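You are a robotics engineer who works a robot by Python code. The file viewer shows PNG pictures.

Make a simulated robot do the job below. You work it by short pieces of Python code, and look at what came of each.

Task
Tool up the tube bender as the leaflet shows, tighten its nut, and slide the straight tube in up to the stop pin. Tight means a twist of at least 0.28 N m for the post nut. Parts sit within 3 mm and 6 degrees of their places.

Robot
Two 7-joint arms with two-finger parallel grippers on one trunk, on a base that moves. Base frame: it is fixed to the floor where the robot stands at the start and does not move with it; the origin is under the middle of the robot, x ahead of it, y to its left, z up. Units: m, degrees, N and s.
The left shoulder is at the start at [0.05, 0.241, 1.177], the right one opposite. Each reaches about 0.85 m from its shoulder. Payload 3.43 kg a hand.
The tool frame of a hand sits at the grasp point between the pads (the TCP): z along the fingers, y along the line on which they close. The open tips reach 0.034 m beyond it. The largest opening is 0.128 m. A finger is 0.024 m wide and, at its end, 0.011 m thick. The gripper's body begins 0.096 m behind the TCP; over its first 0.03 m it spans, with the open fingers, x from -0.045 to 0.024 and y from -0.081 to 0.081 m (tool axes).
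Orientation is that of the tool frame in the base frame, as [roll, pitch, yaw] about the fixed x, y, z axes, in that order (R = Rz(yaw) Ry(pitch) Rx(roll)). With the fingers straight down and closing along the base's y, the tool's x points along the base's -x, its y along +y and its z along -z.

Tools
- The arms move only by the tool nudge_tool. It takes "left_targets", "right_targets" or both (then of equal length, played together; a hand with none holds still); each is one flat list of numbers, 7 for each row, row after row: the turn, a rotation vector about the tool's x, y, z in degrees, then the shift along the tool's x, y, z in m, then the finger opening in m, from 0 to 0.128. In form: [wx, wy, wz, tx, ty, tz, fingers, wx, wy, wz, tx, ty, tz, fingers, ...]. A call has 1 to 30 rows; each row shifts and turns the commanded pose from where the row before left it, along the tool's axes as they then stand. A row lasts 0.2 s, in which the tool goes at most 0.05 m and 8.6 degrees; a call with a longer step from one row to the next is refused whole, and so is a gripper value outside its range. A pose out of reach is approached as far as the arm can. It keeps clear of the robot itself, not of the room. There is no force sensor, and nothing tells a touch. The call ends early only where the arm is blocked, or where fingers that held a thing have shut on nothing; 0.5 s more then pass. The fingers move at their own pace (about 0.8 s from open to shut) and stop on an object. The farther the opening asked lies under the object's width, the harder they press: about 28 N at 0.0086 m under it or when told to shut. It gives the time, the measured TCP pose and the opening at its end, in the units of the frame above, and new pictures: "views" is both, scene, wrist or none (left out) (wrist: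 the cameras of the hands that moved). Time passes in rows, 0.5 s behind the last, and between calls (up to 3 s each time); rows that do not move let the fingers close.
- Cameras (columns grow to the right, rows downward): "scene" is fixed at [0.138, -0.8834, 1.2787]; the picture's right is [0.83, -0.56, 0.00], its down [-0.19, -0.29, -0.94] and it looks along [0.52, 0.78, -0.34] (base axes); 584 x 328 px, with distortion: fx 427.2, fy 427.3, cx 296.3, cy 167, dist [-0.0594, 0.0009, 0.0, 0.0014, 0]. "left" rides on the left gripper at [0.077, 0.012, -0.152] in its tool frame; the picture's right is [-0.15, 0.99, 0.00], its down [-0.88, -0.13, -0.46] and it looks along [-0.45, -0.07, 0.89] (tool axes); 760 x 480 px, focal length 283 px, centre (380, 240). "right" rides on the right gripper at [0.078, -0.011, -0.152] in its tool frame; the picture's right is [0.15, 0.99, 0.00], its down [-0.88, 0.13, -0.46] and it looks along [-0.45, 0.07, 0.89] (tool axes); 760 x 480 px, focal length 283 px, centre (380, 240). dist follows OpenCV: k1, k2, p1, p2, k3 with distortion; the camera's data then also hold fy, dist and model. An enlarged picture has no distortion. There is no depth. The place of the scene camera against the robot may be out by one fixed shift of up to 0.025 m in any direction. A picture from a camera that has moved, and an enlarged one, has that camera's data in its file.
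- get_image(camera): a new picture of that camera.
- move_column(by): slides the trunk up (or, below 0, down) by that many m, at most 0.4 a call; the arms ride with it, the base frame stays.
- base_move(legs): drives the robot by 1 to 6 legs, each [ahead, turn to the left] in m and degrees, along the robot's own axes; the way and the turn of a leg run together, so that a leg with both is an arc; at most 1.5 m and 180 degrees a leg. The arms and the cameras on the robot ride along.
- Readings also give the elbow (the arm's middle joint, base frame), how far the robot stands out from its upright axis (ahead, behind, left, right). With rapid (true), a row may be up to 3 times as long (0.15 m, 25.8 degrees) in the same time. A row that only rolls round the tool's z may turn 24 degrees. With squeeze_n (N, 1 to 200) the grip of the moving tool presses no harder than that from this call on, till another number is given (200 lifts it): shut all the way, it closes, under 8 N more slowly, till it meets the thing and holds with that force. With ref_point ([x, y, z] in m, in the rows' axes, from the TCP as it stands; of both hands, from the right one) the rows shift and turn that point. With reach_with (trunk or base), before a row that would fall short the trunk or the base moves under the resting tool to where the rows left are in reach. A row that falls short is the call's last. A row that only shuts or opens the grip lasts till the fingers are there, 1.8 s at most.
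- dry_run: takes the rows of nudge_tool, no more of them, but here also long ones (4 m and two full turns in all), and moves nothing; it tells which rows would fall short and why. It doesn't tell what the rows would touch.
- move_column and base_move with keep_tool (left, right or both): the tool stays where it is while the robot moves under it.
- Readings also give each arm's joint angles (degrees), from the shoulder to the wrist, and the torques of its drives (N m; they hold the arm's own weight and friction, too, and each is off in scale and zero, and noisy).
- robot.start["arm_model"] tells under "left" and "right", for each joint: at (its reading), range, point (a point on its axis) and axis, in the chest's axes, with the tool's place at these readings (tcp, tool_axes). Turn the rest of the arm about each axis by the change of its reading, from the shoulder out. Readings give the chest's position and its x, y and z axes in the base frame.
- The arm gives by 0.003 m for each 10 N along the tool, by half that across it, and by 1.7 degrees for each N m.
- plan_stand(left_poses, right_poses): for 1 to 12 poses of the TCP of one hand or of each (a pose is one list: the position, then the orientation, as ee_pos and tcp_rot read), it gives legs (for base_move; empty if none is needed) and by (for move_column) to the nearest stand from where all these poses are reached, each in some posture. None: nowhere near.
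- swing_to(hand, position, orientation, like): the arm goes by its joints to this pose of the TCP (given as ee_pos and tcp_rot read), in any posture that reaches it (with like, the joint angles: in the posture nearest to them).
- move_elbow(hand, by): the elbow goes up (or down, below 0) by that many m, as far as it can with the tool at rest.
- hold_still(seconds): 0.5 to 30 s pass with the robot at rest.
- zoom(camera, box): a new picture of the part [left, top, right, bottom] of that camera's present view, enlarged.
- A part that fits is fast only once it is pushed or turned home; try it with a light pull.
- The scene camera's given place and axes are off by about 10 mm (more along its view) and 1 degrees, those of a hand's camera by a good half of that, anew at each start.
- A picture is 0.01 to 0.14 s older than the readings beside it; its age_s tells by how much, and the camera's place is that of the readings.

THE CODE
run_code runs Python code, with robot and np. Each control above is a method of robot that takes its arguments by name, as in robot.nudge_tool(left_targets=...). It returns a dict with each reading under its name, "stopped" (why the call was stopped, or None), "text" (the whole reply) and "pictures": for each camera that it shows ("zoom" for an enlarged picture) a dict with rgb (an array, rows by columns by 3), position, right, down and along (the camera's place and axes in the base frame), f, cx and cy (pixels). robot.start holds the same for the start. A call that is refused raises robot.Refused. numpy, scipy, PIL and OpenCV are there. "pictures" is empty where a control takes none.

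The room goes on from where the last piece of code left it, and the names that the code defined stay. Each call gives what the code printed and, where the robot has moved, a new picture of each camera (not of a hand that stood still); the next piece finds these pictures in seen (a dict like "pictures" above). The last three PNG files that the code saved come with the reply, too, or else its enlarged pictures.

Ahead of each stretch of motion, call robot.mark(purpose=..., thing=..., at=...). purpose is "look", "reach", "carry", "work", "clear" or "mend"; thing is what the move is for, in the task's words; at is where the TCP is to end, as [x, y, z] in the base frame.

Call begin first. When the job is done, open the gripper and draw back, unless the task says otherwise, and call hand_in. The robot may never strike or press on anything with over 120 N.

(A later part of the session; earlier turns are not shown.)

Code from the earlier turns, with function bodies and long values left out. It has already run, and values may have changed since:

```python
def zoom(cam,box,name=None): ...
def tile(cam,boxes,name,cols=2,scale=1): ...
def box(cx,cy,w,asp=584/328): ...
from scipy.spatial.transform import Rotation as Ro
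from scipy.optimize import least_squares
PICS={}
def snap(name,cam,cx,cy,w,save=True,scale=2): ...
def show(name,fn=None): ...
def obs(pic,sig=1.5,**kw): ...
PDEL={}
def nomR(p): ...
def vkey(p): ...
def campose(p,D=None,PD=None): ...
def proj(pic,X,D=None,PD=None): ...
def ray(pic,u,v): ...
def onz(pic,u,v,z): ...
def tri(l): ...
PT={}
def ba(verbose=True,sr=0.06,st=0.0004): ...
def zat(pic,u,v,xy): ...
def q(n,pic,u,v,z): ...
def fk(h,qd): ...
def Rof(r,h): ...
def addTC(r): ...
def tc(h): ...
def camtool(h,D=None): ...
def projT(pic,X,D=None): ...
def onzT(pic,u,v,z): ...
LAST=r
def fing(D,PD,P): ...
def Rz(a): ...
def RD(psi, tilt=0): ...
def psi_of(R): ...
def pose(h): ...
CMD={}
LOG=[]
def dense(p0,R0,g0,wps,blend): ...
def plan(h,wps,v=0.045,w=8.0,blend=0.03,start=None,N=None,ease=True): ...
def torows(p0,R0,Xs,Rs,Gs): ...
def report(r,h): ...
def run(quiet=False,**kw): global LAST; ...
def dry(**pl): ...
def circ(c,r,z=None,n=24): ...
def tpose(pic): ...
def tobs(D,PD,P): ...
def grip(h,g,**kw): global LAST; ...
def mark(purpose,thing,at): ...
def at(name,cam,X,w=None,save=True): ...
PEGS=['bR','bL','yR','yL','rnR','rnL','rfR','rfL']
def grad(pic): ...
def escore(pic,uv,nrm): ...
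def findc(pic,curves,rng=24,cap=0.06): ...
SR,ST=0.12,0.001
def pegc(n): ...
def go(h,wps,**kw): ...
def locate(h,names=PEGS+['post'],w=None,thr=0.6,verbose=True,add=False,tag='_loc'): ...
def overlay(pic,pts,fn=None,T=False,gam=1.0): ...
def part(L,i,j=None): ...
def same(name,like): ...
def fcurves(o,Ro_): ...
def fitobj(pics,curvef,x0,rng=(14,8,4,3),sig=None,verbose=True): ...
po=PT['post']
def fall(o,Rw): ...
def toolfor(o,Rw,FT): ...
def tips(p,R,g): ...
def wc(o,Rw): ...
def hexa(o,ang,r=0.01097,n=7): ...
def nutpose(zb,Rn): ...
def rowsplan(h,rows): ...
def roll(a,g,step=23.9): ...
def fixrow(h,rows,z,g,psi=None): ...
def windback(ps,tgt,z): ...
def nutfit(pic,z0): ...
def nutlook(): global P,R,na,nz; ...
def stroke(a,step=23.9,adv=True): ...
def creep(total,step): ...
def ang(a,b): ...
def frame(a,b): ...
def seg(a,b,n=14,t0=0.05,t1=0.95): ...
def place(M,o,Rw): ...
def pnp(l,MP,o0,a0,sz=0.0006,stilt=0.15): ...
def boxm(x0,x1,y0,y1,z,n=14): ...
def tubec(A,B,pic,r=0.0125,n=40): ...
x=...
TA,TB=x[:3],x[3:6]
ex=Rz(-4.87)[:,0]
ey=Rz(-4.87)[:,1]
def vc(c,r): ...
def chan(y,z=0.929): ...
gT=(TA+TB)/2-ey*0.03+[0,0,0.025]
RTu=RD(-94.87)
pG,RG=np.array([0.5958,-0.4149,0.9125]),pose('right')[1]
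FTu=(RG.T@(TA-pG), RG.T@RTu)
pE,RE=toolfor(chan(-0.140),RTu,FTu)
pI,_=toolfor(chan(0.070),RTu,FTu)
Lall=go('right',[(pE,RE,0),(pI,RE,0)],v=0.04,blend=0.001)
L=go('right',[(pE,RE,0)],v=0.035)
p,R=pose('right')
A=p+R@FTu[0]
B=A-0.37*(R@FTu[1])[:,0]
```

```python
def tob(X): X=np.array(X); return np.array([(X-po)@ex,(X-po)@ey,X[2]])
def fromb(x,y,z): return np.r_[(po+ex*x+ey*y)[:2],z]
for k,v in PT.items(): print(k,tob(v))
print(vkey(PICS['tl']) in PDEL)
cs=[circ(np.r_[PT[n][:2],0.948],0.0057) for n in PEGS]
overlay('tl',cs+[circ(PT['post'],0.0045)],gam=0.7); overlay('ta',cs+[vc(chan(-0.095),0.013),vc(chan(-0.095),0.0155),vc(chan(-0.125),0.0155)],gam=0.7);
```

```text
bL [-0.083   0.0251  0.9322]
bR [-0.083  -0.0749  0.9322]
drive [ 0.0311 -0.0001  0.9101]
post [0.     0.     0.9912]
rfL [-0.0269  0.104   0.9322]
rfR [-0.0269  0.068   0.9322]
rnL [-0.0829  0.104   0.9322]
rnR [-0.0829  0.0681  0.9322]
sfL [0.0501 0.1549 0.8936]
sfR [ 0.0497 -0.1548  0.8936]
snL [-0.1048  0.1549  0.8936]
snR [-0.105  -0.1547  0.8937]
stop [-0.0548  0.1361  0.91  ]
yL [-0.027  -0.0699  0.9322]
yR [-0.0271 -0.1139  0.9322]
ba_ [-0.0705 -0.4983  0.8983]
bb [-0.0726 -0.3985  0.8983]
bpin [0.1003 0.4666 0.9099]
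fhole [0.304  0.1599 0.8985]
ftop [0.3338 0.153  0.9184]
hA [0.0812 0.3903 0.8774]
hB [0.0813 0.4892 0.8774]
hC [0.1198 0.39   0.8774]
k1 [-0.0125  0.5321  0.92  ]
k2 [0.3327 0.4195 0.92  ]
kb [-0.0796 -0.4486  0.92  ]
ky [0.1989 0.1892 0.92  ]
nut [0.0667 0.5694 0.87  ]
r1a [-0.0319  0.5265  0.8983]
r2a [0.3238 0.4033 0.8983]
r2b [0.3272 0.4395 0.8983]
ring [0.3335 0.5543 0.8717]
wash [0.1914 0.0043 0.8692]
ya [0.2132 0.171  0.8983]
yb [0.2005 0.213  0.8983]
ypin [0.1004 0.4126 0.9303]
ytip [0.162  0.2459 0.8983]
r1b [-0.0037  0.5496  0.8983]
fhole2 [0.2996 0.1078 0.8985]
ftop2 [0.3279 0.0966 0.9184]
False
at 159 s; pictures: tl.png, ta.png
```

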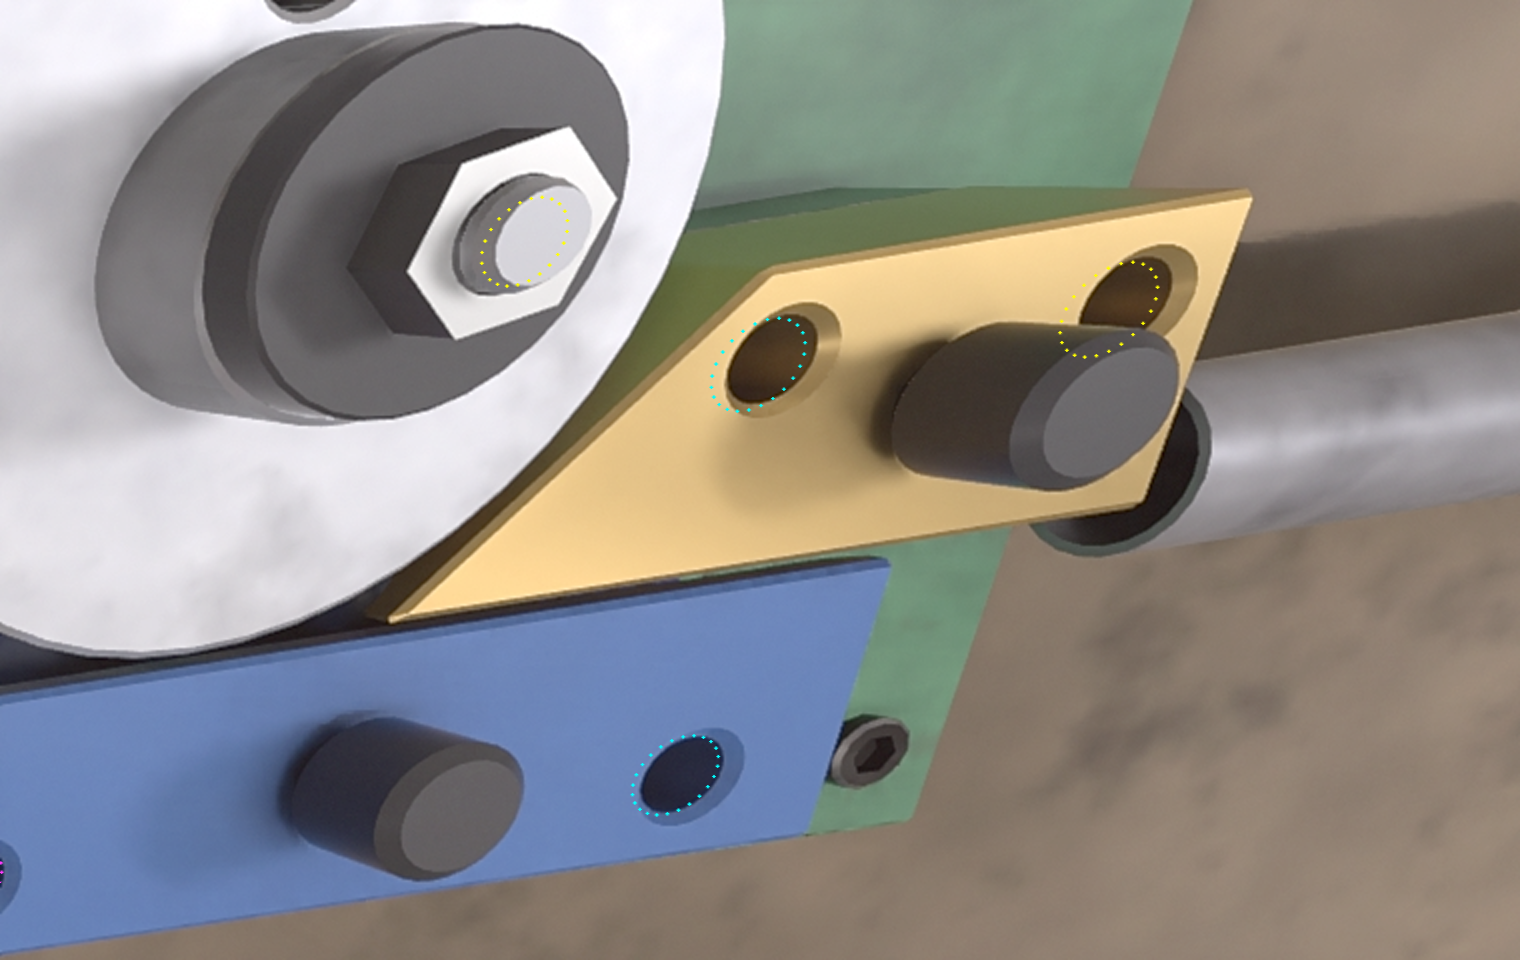

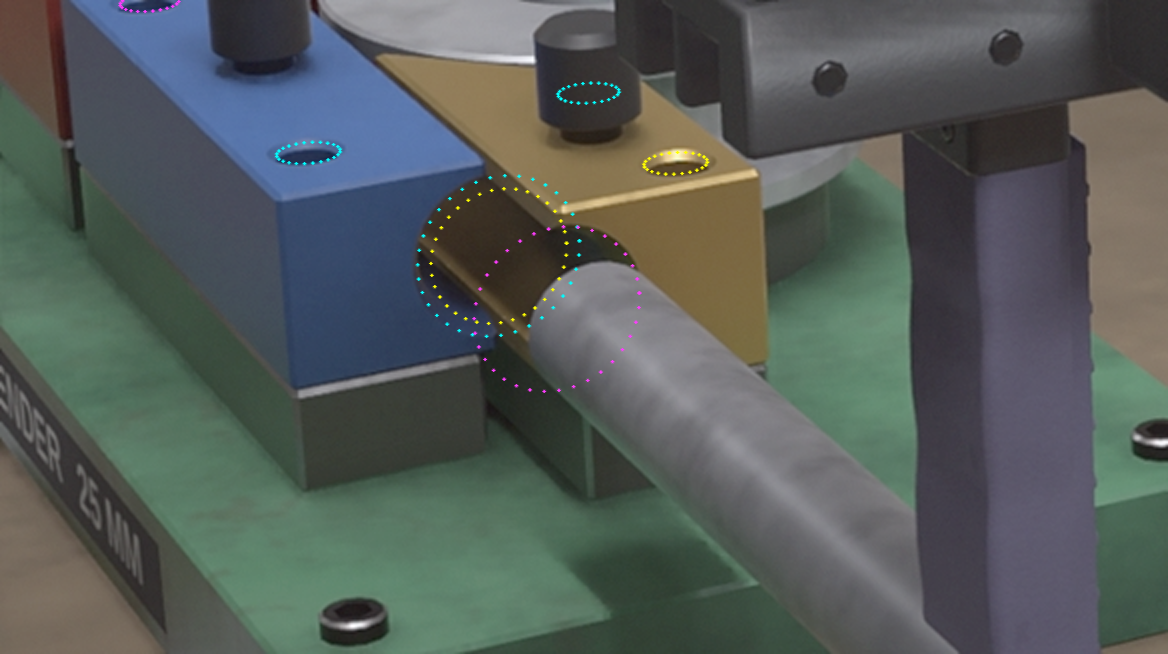

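```python
HT={n:np.r_[PT[n][:2],0.948] for n in PEGS}
def locate2(h,thr=0.5):
    p=dict(robot.get_image(camera=h)['pictures'][h]); p['cam']=h;p['scale']=1; PICS['_F']=p; O=[]
    for n,X,cv in [(n,HT[n],[circ(HT[n],0.0066)]) for n in PEGS]+[('post',PT['post'],pegc('post'))]:
        u=proj('_F',X)
        if not(15<u[0]<745 and 15<u[1]<465): continue
        k='_l2'+n; snap(k,h,float(u[0]),float(u[1]),253,save=False)
        b,sc=findc(k,cv,rng=30)
        if sc>thr: O.append((k,X,proj(k,X)+b,sc,n))
    v=vkey(p)
    def res(e): return np.concatenate([(proj(k,X,None,{v:e})-u)/1.5 for k,X,u,sc,n in O]+[e[:3]/np.radians(SR),e[3:]/ST])
    for it in range(3):
        s_=least_squares(res,np.zeros(6),x_scale=0.001,loss='cauchy' if it else 'soft_l1',f_scale=2); E=np.linalg.norm(s_.fun[:-6].reshape(-1,2),axis=1)
        if it<2: O=[o for o,e in zip(O,E) if e<4]
    PDEL[v]=s_.x; print([(o[4],round(float(o[3]),2),round(float(e),1)) for o,e in zip(O,E)],s_.x)
    return tpose('_F')
print(locate2('left')[0])
def vis(pic,X):
    u=proj(pic,X); H,W=PICS[pic]['rgb'].shape[:2]; s=PICS[pic]['scale']
    return (u[:,0]>10)&(u[:,0]<W*s-10)&(u[:,1]>10)&(u[:,1]<H*s-10)
def AB(x):
    A=fromb(x[0],x[1],x[2]); B=fromb(x[3],x[1]-x[5],x[4]); return A,B
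x0=np.r_[tob(A),tob(B)[[0,2]],0.37,0.0125]
MS={}
for pic in('ta','tb','tl'):
    C=tubec(*AB(x0),pic,n=100); M=[vis(pic,X) for X in C]
    for X,m in zip(C,M):
        u=proj(pic,X)
        if pic=='ta': m&=u[:,0]<900
        if pic=='tl': m&=(u[:,0]>1195)|(u[:,1]>535)
    MS[pic]=M
def cf(x,pic): return [X[m] for X,m in zip(tubec(*AB(x),pic,r=x[6],n=100),MS[pic]) if m.sum()>2]
x=fitobj(['ta','tb','tl'],cf,x0)
print(x0)
overlay('tl',cf(x,'tl')+[circ(HT[n],0.0066) for n in PEGS]+pegc('post'),gam=0.7); overlay('ta',cf(x,'ta'),gam=0.7);
```

```text
[('bR', 0.77, 3.4), ('bL', 0.78, 2.9), ('yR', 0.76, 2.2), ('yL', 0.72, 2.7), ('rnR', 0.53, 1.1), ('rnL', 0.76, 0.6), ('rfL', 0.77, 3.2), ('post', 0.74, 1.6)] [ 0.0018 -0.0006 -0.0035 -0.0001 -0.0003 -0.0019]
[0.5311 0.2576 1.1189]
Traceback (most recent call last):
  File "code80", line 33, in <module>
    x=fitobj(['ta','tb','tl'],cf,x0)
  File "code37", line 18, in fitobj
    s_=least_squares(res,x,loss='cauchy',f_scale=1.5,x_scale='jac'); x=s_.x
  File "code37", line 16, in res
    C={pic:curvef(y,pic) for pic in pics}
           ~~~~~~^^^^^^^
  File "code80", line 32, in cf
    def cf(x,pic): return [X[m] for X,m in zip(tubec(*AB(x),pic,r=x[6],n=100),MS[pic]) if m.sum()>2]
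                           ~^^^
IndexError: boolean index did not match indexed array along axis 0; size of axis is 16 but size of corresponding boolean axis is 30
at 159 s; pictures: 974_zoom.png, 975_zoom.png, 976_zoom.png
```

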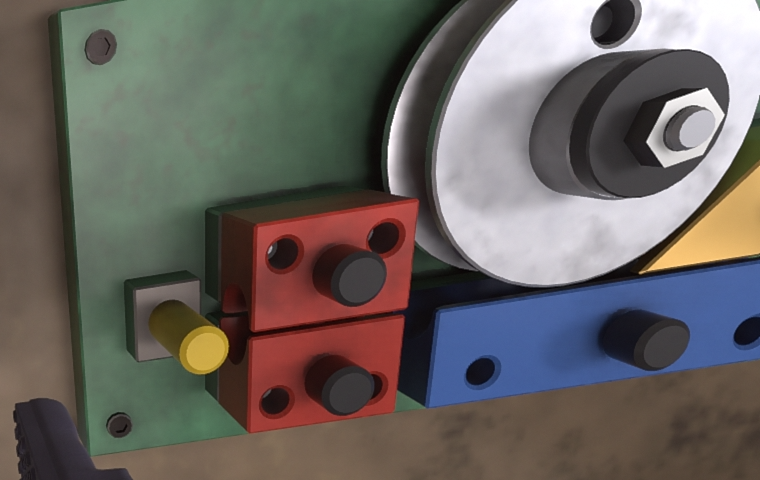

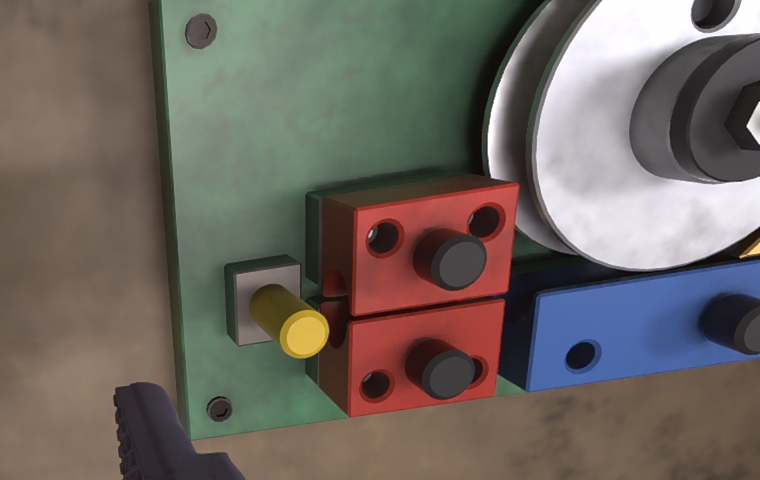

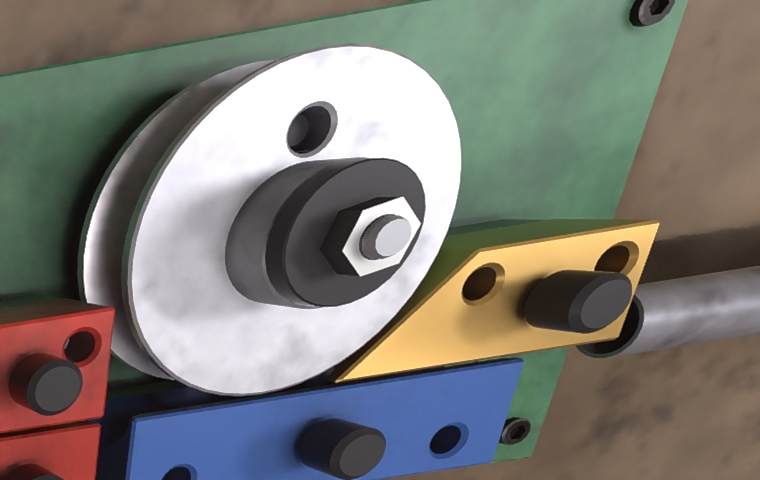

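```python
print(x0, {k:[int(m.sum()) for m in M] for k,M in MS.items()})
def tubec2(A,B,pic,r=0.0125,n=100):
    A=np.array(A);B=np.array(B); d=(A-B)/np.linalg.norm(A-B); c=campose(PICS[pic])[1]
    v=c-B; v-=d*(v@d); D=np.linalg.norm(v); v/=D; w=np.cross(d,v); th=np.arccos(np.clip(r/D,-1,1))
    out=[seg(B,A,n)+r*(np.cos(th)*v+s_*np.sin(th)*w) for s_ in(-1,1)]
    cam=PICS[pic]['cam']
    for E,full in((A,cam=='left'),(B,cam=='scene')):
        t=np.linspace(-np.pi,np.pi,60) if full else np.linspace(-th,th,30)
        out.append(E+r*(np.cos(t)[:,None]*v+np.sin(t)[:,None]*w))
    return out
MS={}
for pic in('ta','tb','tl'):
    C=tubec2(*AB(x0),pic); M=[vis(pic,X) for X in C]
    for X,m in zip(C,M):
        u=proj(pic,X)
        if pic=='ta': m&=u[:,0]<900
        if pic=='tl': m&=(u[:,0]>1200)|(u[:,1]>535)
    MS[pic]=M
def cf(d,pic):
    x=x0+d*1e-3
    return [X[m] for X,m in zip(tubec2(*AB(x),pic,r=x[6]),MS[pic]) if m.sum()>2]
d=fitobj(['ta','tb','tl'],cf,np.zeros(7),sig=np.full(7,5.)); x=x0+d*1e-3
print(x0,x)
overlay('tl',cf(d,'tl')+[circ(HT[n],0.0066) for n in PEGS]+pegc('post'),gam=0.7); overlay('ta',cf(d,'ta'),gam=0.7);
```

```text
[-0.0544 -0.1392  0.9308 -0.054   0.93    0.37    0.0125] {'ta': [32, 28, 16, 0], 'tb': [25, 13, 0, 30], 'tl': [10, 10, 16, 0]}
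fit [ 1.1545  1.484  -1.0073  0.0364 -0.0124  1.7458 -0.0852] med 0.2702763426215776
[-0.0544 -0.1392  0.9308 -0.054   0.93    0.37    0.0125] [-0.0532 -0.1377  0.9298 -0.0539  0.93    0.3717  0.0124]
at 159 s; pictures: tl.png, ta.png
```

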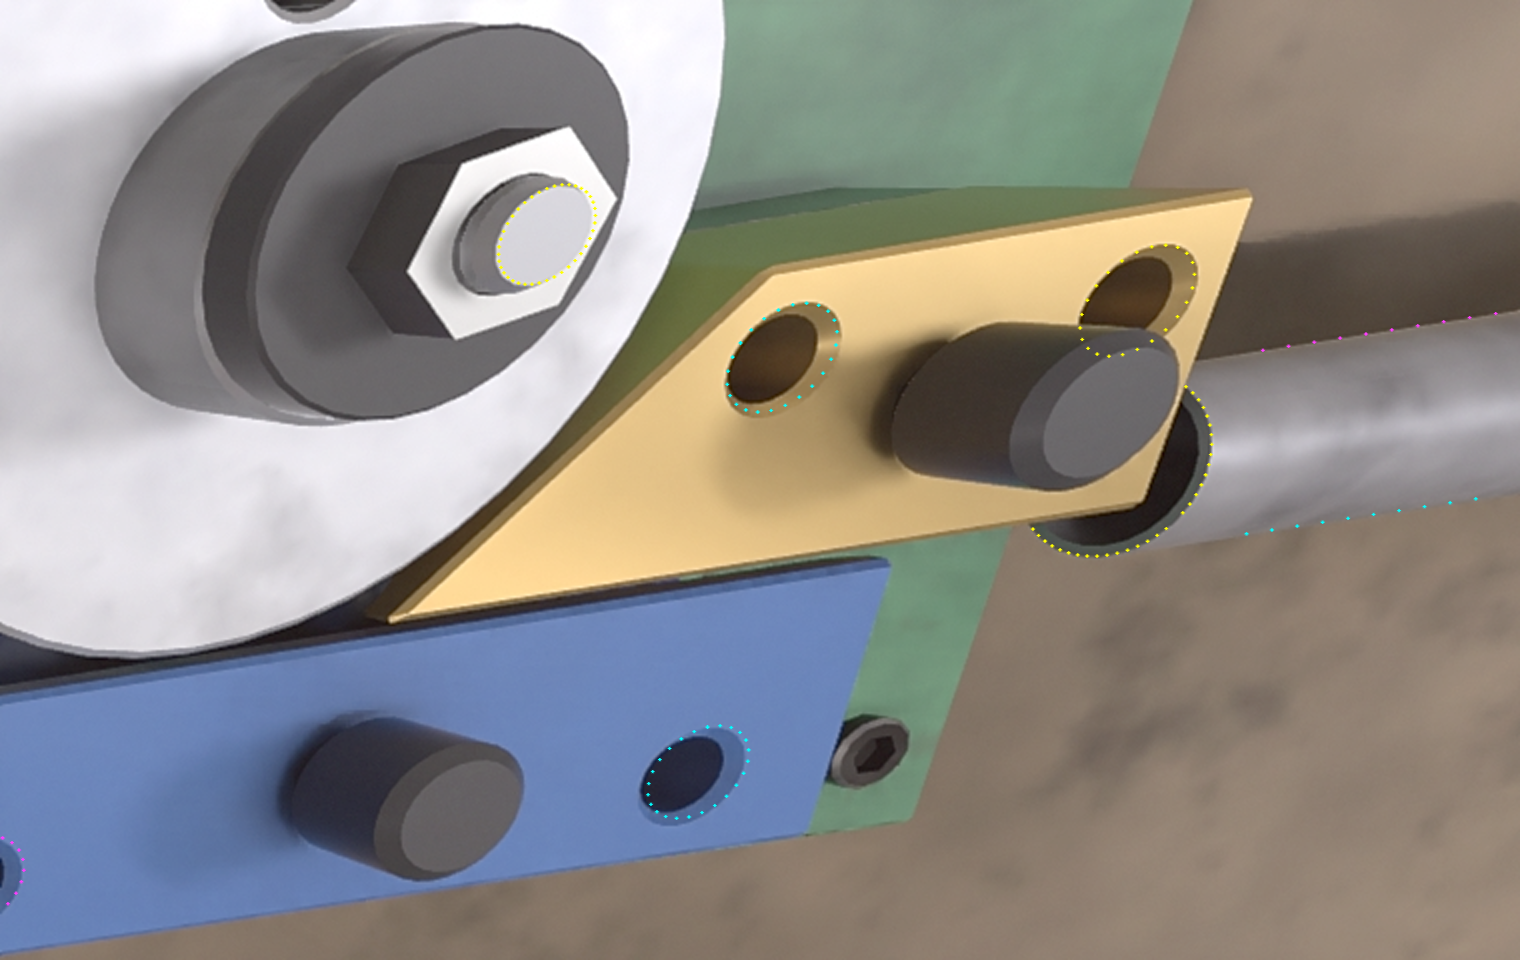

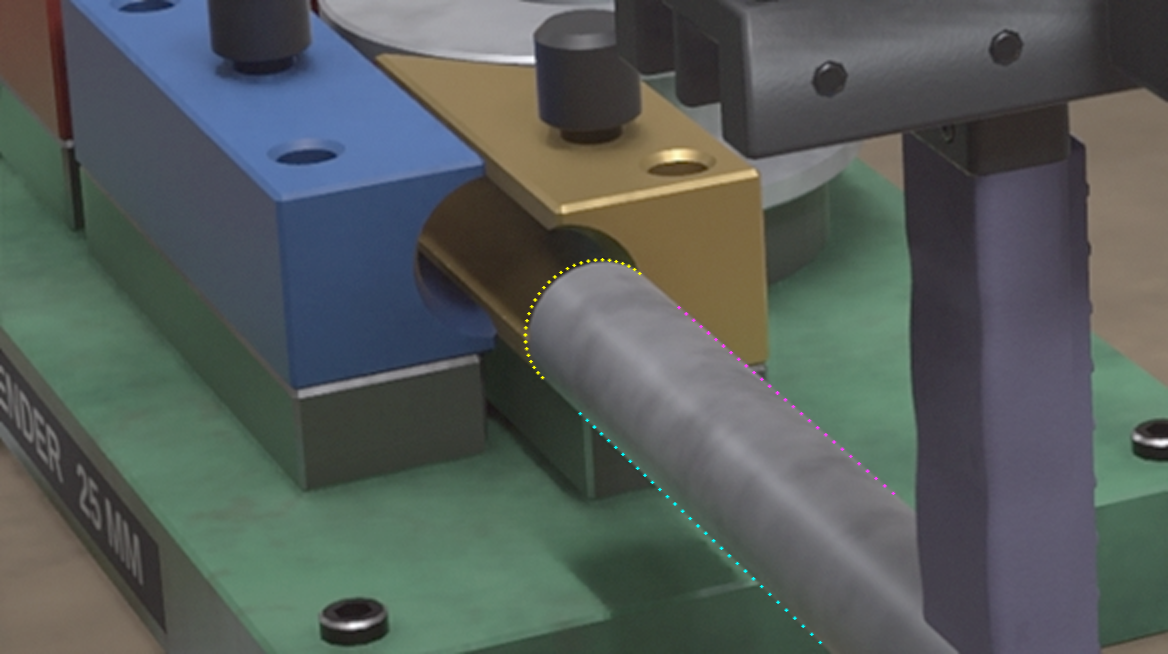

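```python
A1,B1=AB(x); A1=A1-0.001*ey
p,R=pose('right'); CMD['right']=(p,R)
d1=(A1-B1)/np.linalg.norm(A1-B1)
Rc=Ro.from_rotvec(np.cross(d1,ey)).as_matrix()
RS=Rc@R; tS=R.T@(A1-p)
print(Ro.from_matrix(Rc).as_rotvec(degrees=True),tS)
def slide(y,dx=0,dz=0): return (chan(y,0.9292+dz)+dx*ex-RS@tS,RS,0)
mark('work','straight tube',slide(0.070)[0])
L=go('right',[slide(-0.131),slide(-0.085)],v=0.011,blend=0.003)
print(L['rows']*[1,1,1,1e3,1e3,1e3,1])
run(right=L)
def tstate():
    p,R=pose('right'); A=p+R@tS; B=A-0.3705*(R@RS.T@ey); print('front',tob(A),'rear',tob(B),'tcp',tob(p)); return A,B
A,B=tstate()
at('ta','scene',chan(-0.125)); at('tb','scene',B); at('tl','left',chan(-0.12),w=190)
Ai=chan(tob(A)[1],0.9292); Bi=Ai-0.3705*ey
for k in('ta','tb','tl'): overlay(k,tubec2(Ai,Bi,k),gam=0.7)
```

```text
[ 0.0311 -0.0027  0.112 ] [ 0.2158 -0.0001  0.0264]
[[ 0.0006  0.0191 -0.0683  4.7097 -0.8468  0.4806  0.    ]
 [ 0.0004  0.0122 -0.0437  9.5746 -0.5561  0.3631  0.    ]
 [ 0.      0.      0.      9.6183 -0.0196  0.0825  0.    ]
 [ 0.      0.      0.      9.6183 -0.0196  0.0825  0.    ]
 [ 0.      0.      0.      9.6183 -0.0196  0.0825  0.    ]
 [ 0.      0.      0.      7.2137 -0.0147  0.0618  0.    ]
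 [ 0.      0.      0.      3.3664 -0.0069  0.0289  0.    ]]
right t 160.2 pos [ 0.4605 -0.2754  0.9489] psi -95.13 err mm [-1.27 -1.74 -4.9 ] deg [ 0.12  0.23 -0.14] | read [0.4615, -0.2743, 0.9507] gap 0.0243 
   q [112.4, 50.9, -112.9, 129.7, -82.1, 76.8, -22.0] tq [10.1, -0.23, 6.46, -1.51, -0.02, -0.13, -0.03] elb [0.3091, -0.53, 1.2486] chest [0.1685, -0.0172, 1.1762]
front [-0.0557 -0.0868  0.9247] rear [-0.0566 -0.4573  0.924 ] tcp [-0.0564 -0.3028  0.9489]
at 160 s; pictures: scene, right, ta.png, tb.png, tl.png
```

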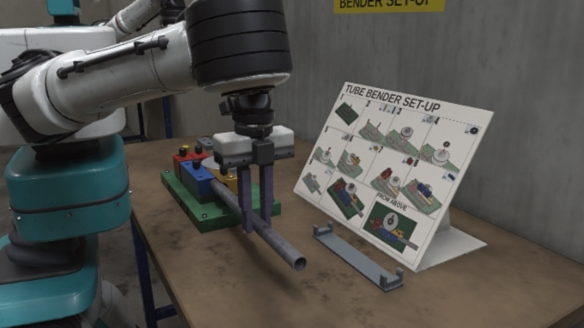

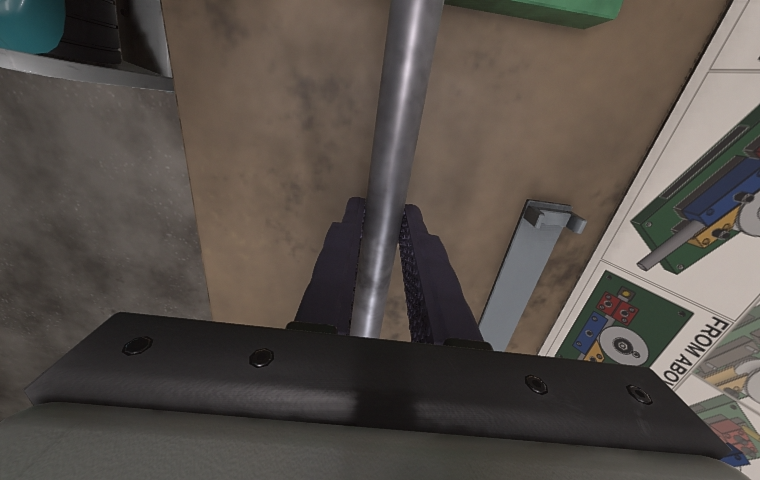

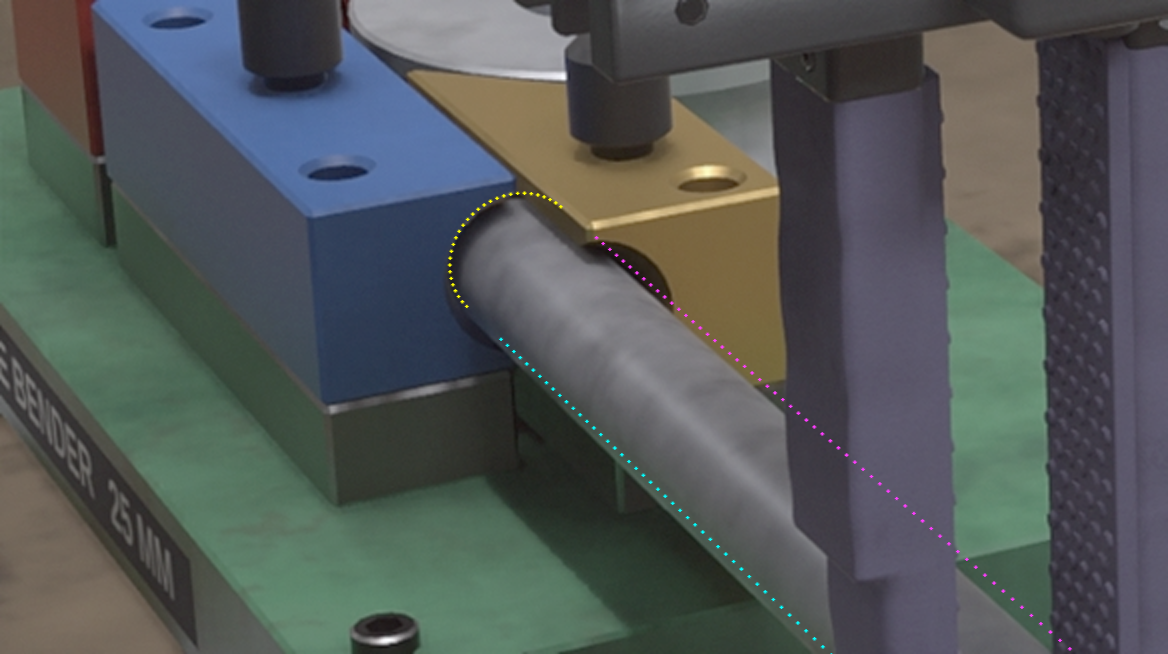

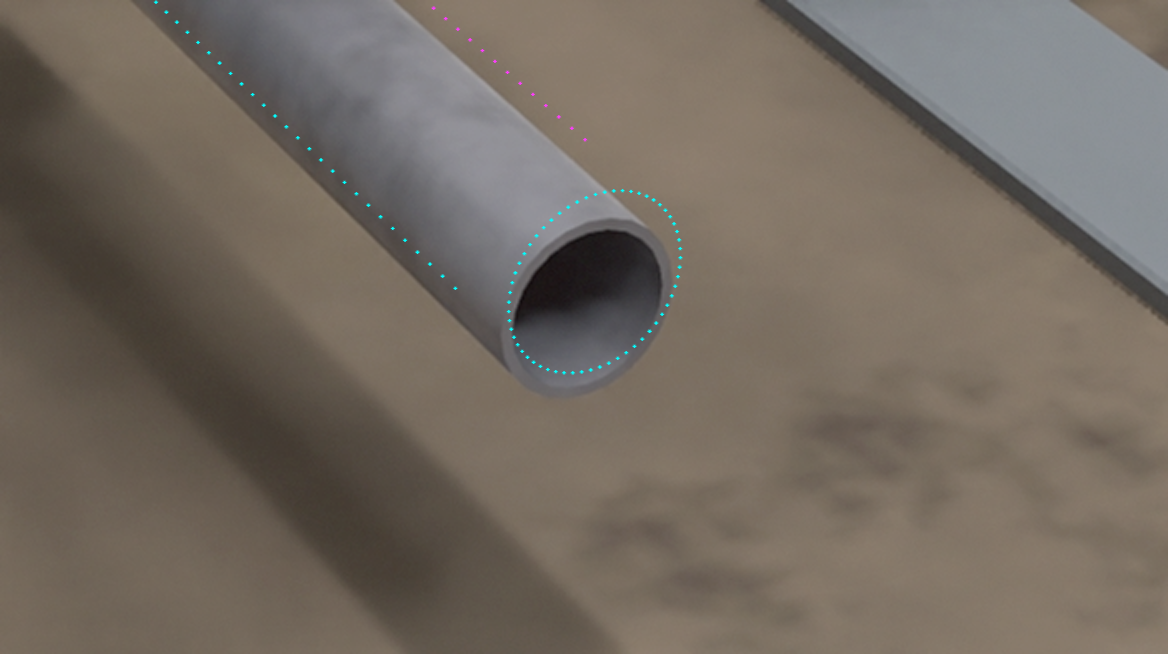

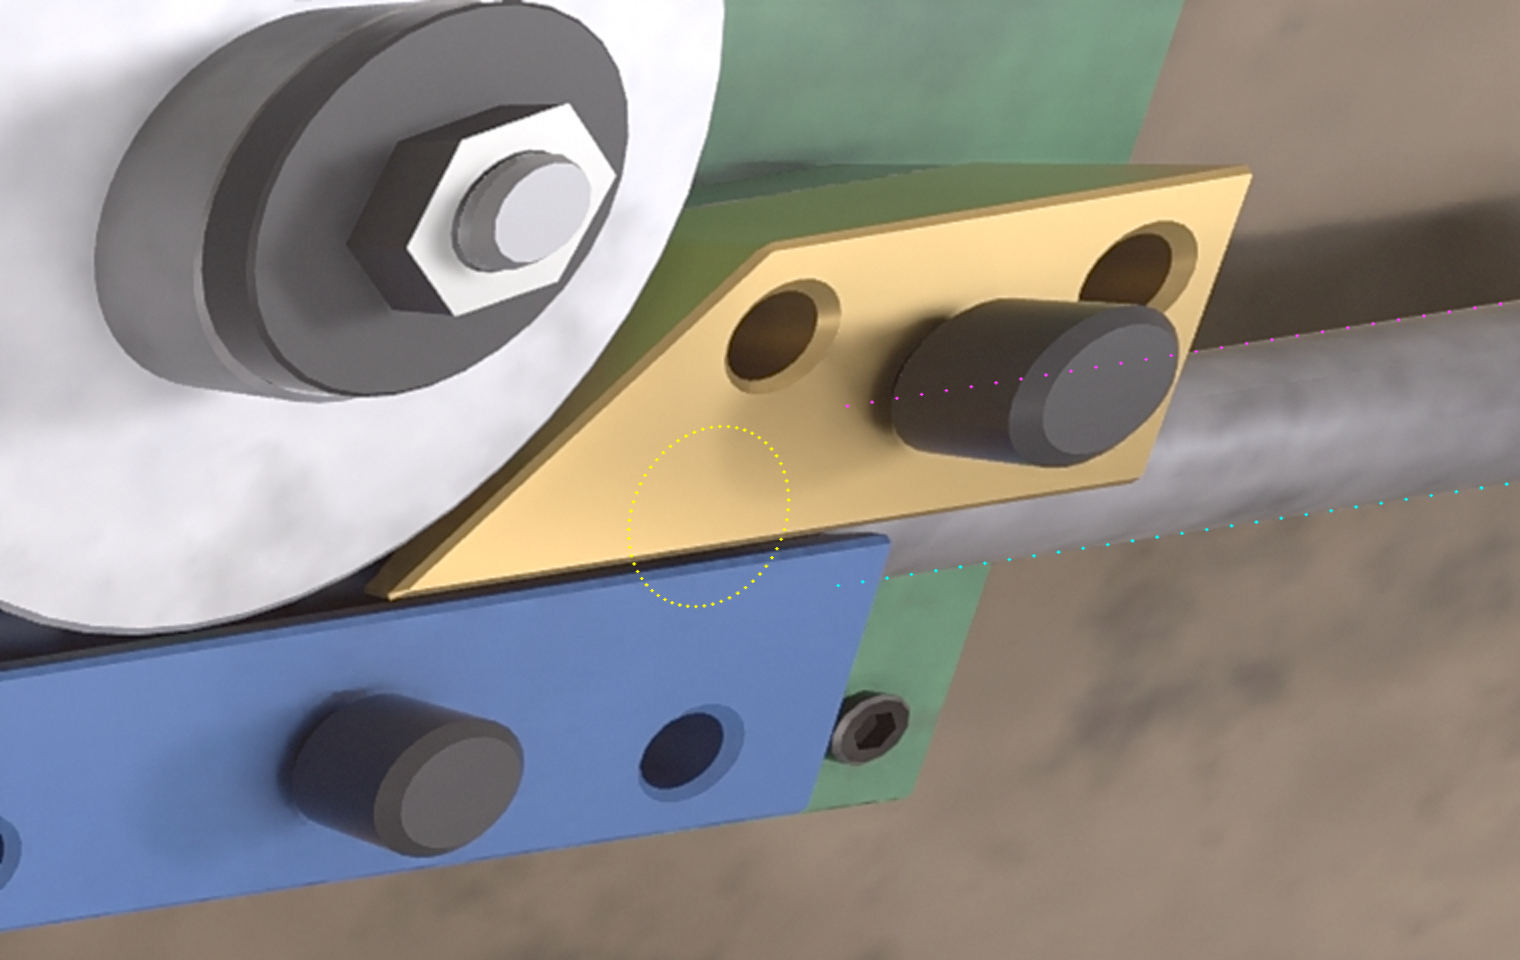

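```python
def fitrear(yfront,sy=1.0):
    Ai=chan(yfront,0.9290); Bi=Ai-0.371*ey
    at('tb','scene',Bi)
    M=[vis('tb',X) for X in tubec2(Ai,Bi,'tb')]
    def c_(d,pic):
        d=d*1e-3
        return [X[m] for X,m in zip(tubec2(Ai+d[1]*ey,Bi+d[0]*ex+d[1]*ey+[0,0,d[2]],pic,r=0.01245),M) if m.sum()>2]
    b,sc=findc('tb',[tubec2(Ai,Bi,'tb')[3]],rng=60)
    d0=least_squares(lambda d:proj('tb',Bi+1e-3*(d[0]*ex+[0,0,d[1]]))-proj('tb',Bi)-b,[0,0]).x
    d=fitobj(['tb'],c_,np.array([d0[0],0,d0[1]]),rng=(5,3),sig=np.array([5,sy/10,5]),verbose=False)
    overlay('tb',c_(d,'tb'),gam=0.7); print('rear offset mm (x,y,z)',d.round(2)); return d
for yf in(-0.087,-0.085): fitrear(yf)
print(tob(LAST['right_ee_pos']),tob(LOG[-2]['right_ee_pos']),LAST['right_tcp_rot'],LOG[-2]['right_tcp_rot'])
```

```text
rear offset mm (x,y,z) [-1.54  0.04 -2.8 ]
rear offset mm (x,y,z) [-0.41 -0.01 -4.23]
[-0.0556 -0.3016  0.9507] [-0.0534 -0.3556  0.9544] [-179.9, -0.5, 85.0] [-180.0, -0.4, 85.0]
at 160 s; pictures: tb.png
```

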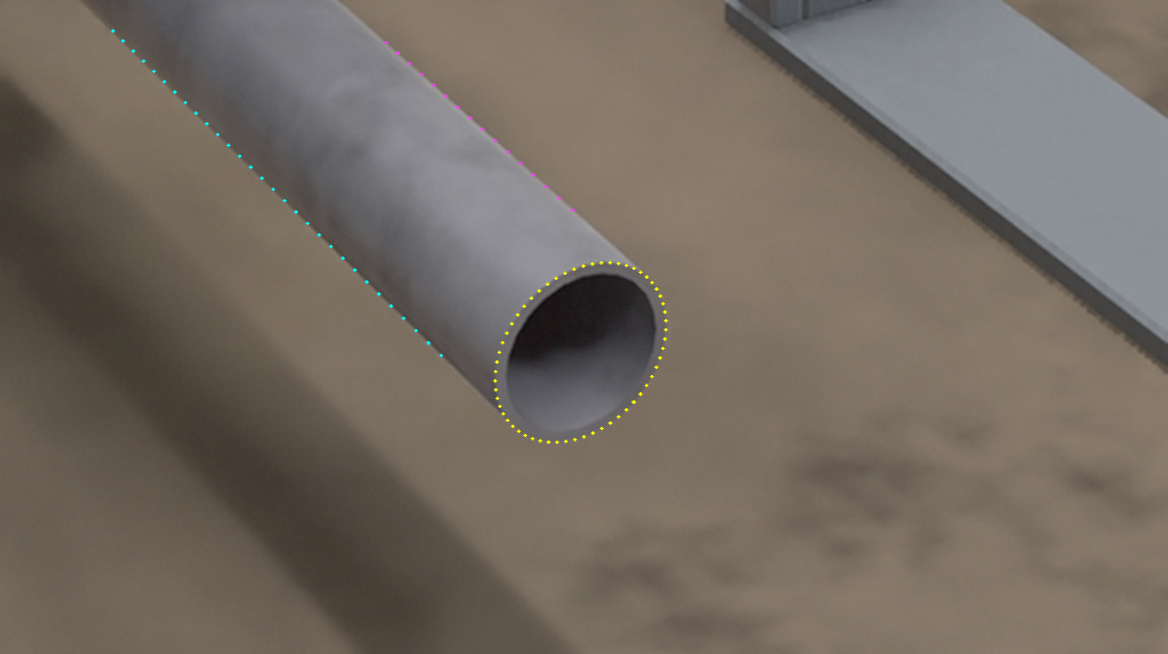

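```python
p,R=pose('right')
pc=slide(-0.086,dx=-0.0007,dz=-0.0027)[0]; CMD['right']=(pc,RS)
L=go('right',[slide(-0.070),slide(0.010)],v=0.015,blend=0.005)
run(right=L)
A,B=tstate(); print(tob(LAST['right_ee_pos']))
yf=(tob(A)[1]+tob(LAST['right_ee_pos'])[1]+0.216)/2; print(yf)
fitrear(yf)
at('ta','scene',chan(-0.095)); at('tl','left',chan(0.0),w=330)
Ai=chan(yf,0.9292); Bi=Ai-0.3705*ey
for k in('ta','tl'): overlay(k,tubec2(Ai,Bi,k)+[circ(HT[n],0.0066) for n in PEGS],gam=0.7)
```

```text
right t 162.2 pos [ 0.4715 -0.1773  0.9538] psi -95.01 err mm [1.62 1.72 0.01] deg [-0.17  0.16 -0.03] | read [0.4714, -0.1777, 0.9535] gap 0.0243 
   q [111.4, 30.6, -109.1, 125.0, -78.8, 73.1, -7.4] tq [11.1, 1.25, 7.02, -2.51, -0.06, -0.06, 0.05] elb [0.3914, -0.4565, 1.2727] chest [0.1684, -0.0171, 1.176]
front [-0.0535  0.0118  0.9285] rear [-0.0537 -0.3587  0.9297] tcp [-0.0538 -0.2041  0.9538]
[-0.0539 -0.2045  0.9535]
0.011608616608349151
rear offset mm (x,y,z) [0.54 0.01 0.74]
at 162 s; pictures: scene, right, tb.png, ta.png, tl.png
```

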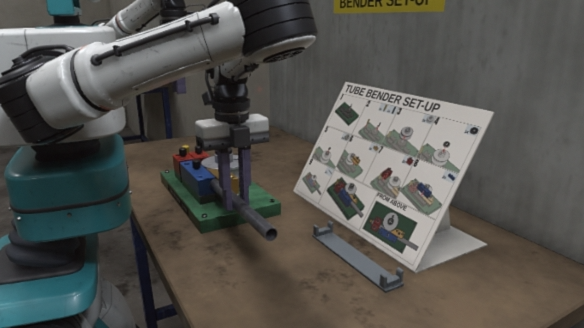

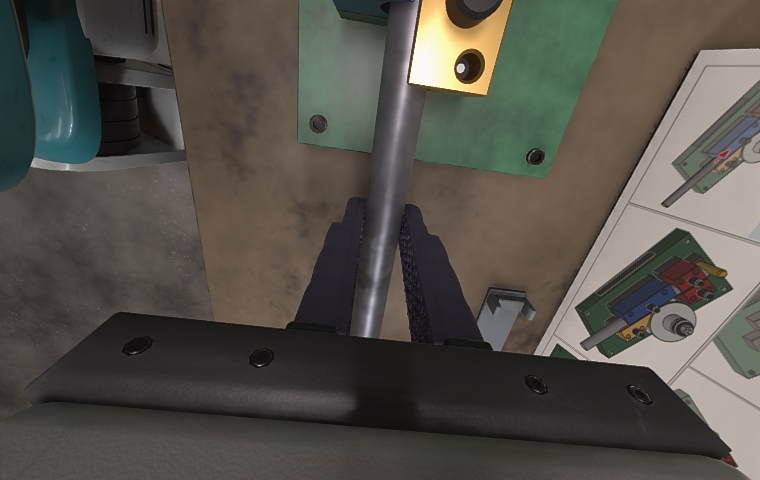

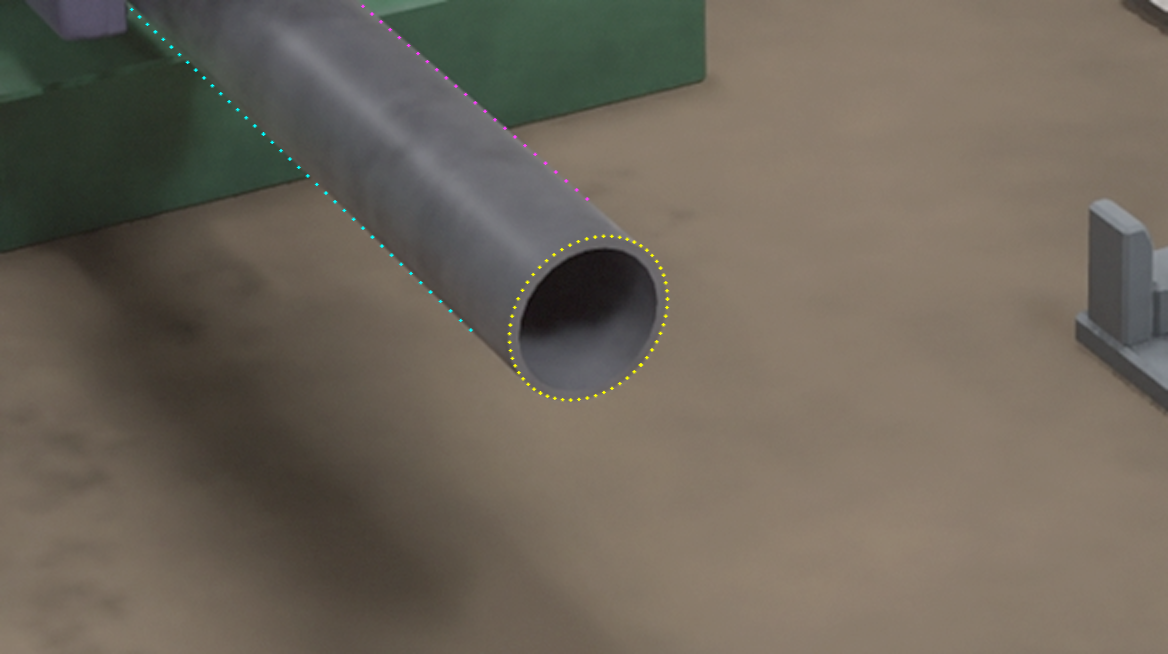

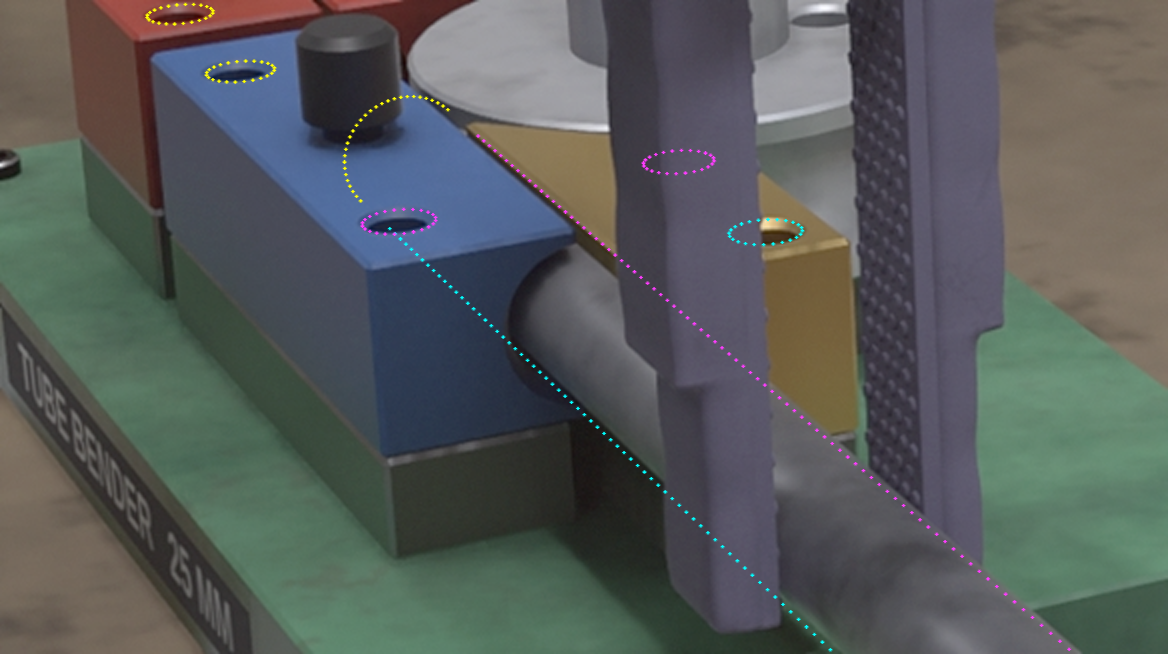

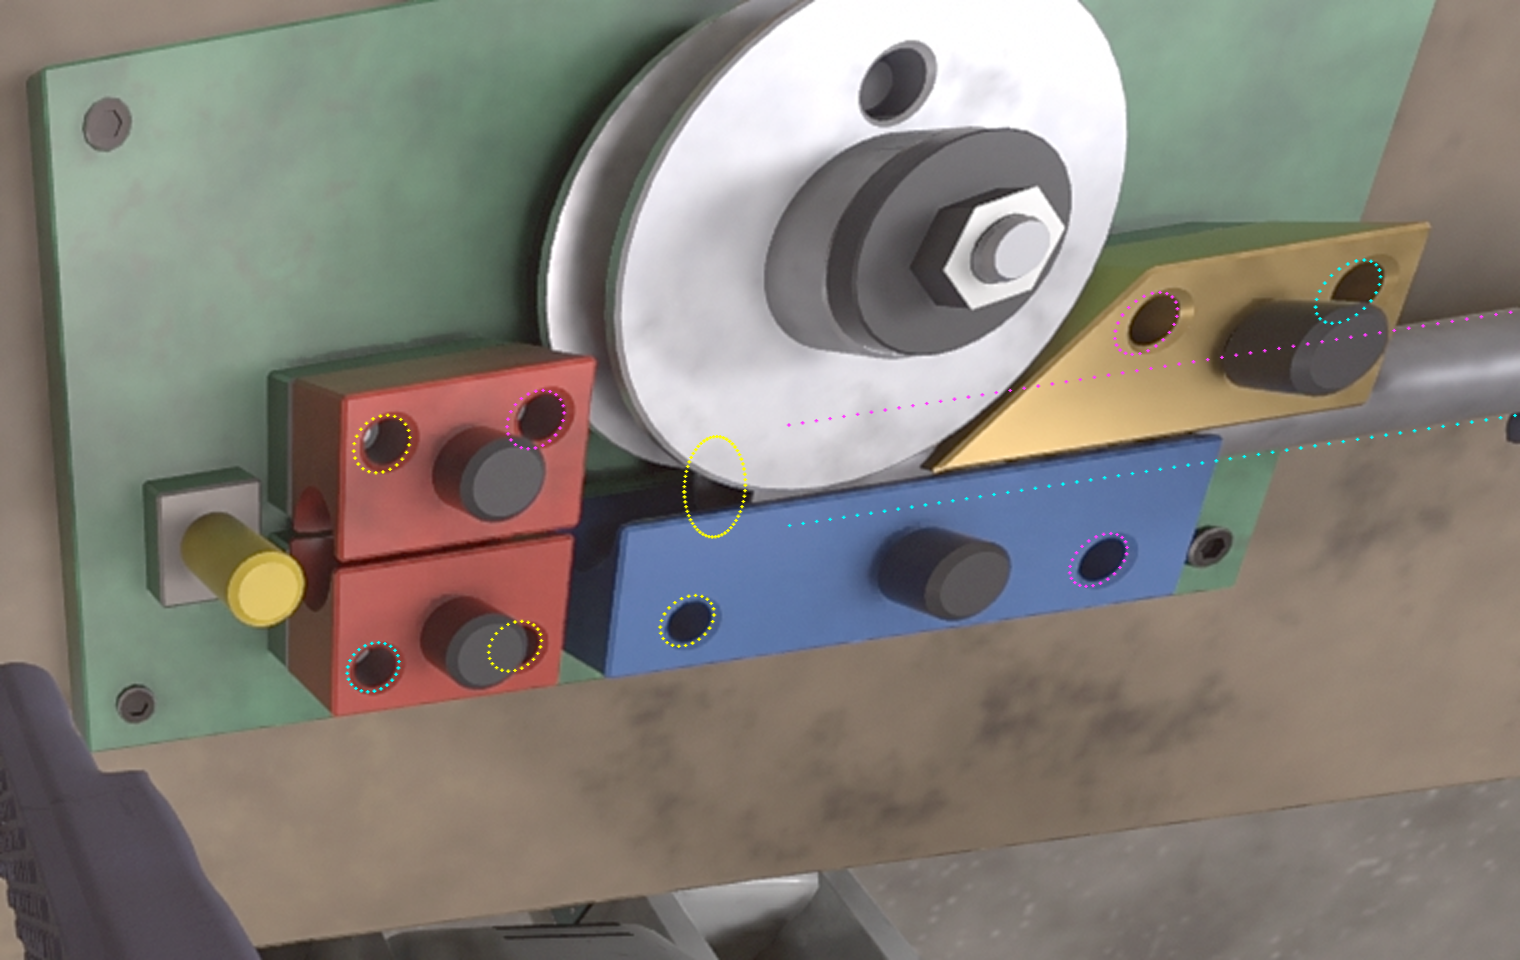

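```python
CMD['right']=(slide(0.0116,dx=0.0007,dz=0.0)[0],RS)
L=go('right',[slide(0.067)],v=0.014)
run(right=L)
A,B=tstate(); print(tob(LAST['right_ee_pos']))
yf=(tob(A)[1]+tob(LAST['right_ee_pos'])[1]+0.216)/2; print(yf)
fitrear(yf)
locate2('left')
at('ta','scene',chan(-0.05)); at('tl','left',chan(0.0),w=330)
Ai=chan(yf,0.9292); Bi=Ai-0.3705*ey
for k in('ta','tl'): overlay(k,tubec2(Ai,Bi,k)+[circ(HT[n],0.0066) for n in PEGS],gam=0.7)
```

```text
right t 163.6 pos [ 0.4736 -0.1218  0.9541] psi -95.11 err mm [-1.13  0.37  0.33] deg [-0.19  0.19 -0.12] | read [0.4742, -0.1231, 0.9542] gap 0.0243 
   q [109.9, 19.8, -106.2, 120.3, -77.8, 72.7, -1.0] tq [11.55, 2.05, 6.86, -2.12, -0.03, -0.15, -0.05] elb [0.4235, -0.4081, 1.2728] chest [0.1685, -0.0172, 1.1761]
front [-0.0558  0.0672  0.9288] rear [-0.0566 -0.3033  0.9301] tcp [-0.0565 -0.1487  0.9541]
[-0.0557 -0.1499  0.9542]
0.06663852214871853
rear offset mm (x,y,z) [-1.3  -0.01  0.49]
[('bR', 0.73, 2.7), ('bL', 0.73, 1.9), ('yR', 0.68, 3.8), ('yL', 0.69, 3.8), ('rnR', 0.51, 1.0), ('rnL', 0.76, 1.1), ('rfL', 0.77, 3.0), ('post', 0.72, 1.6)] [ 0.0019 -0.0006 -0.0021 -0.0001 -0.0003 -0.0018]
at 164 s; pictures: scene, right, tb.png, ta.png, tl.png
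```

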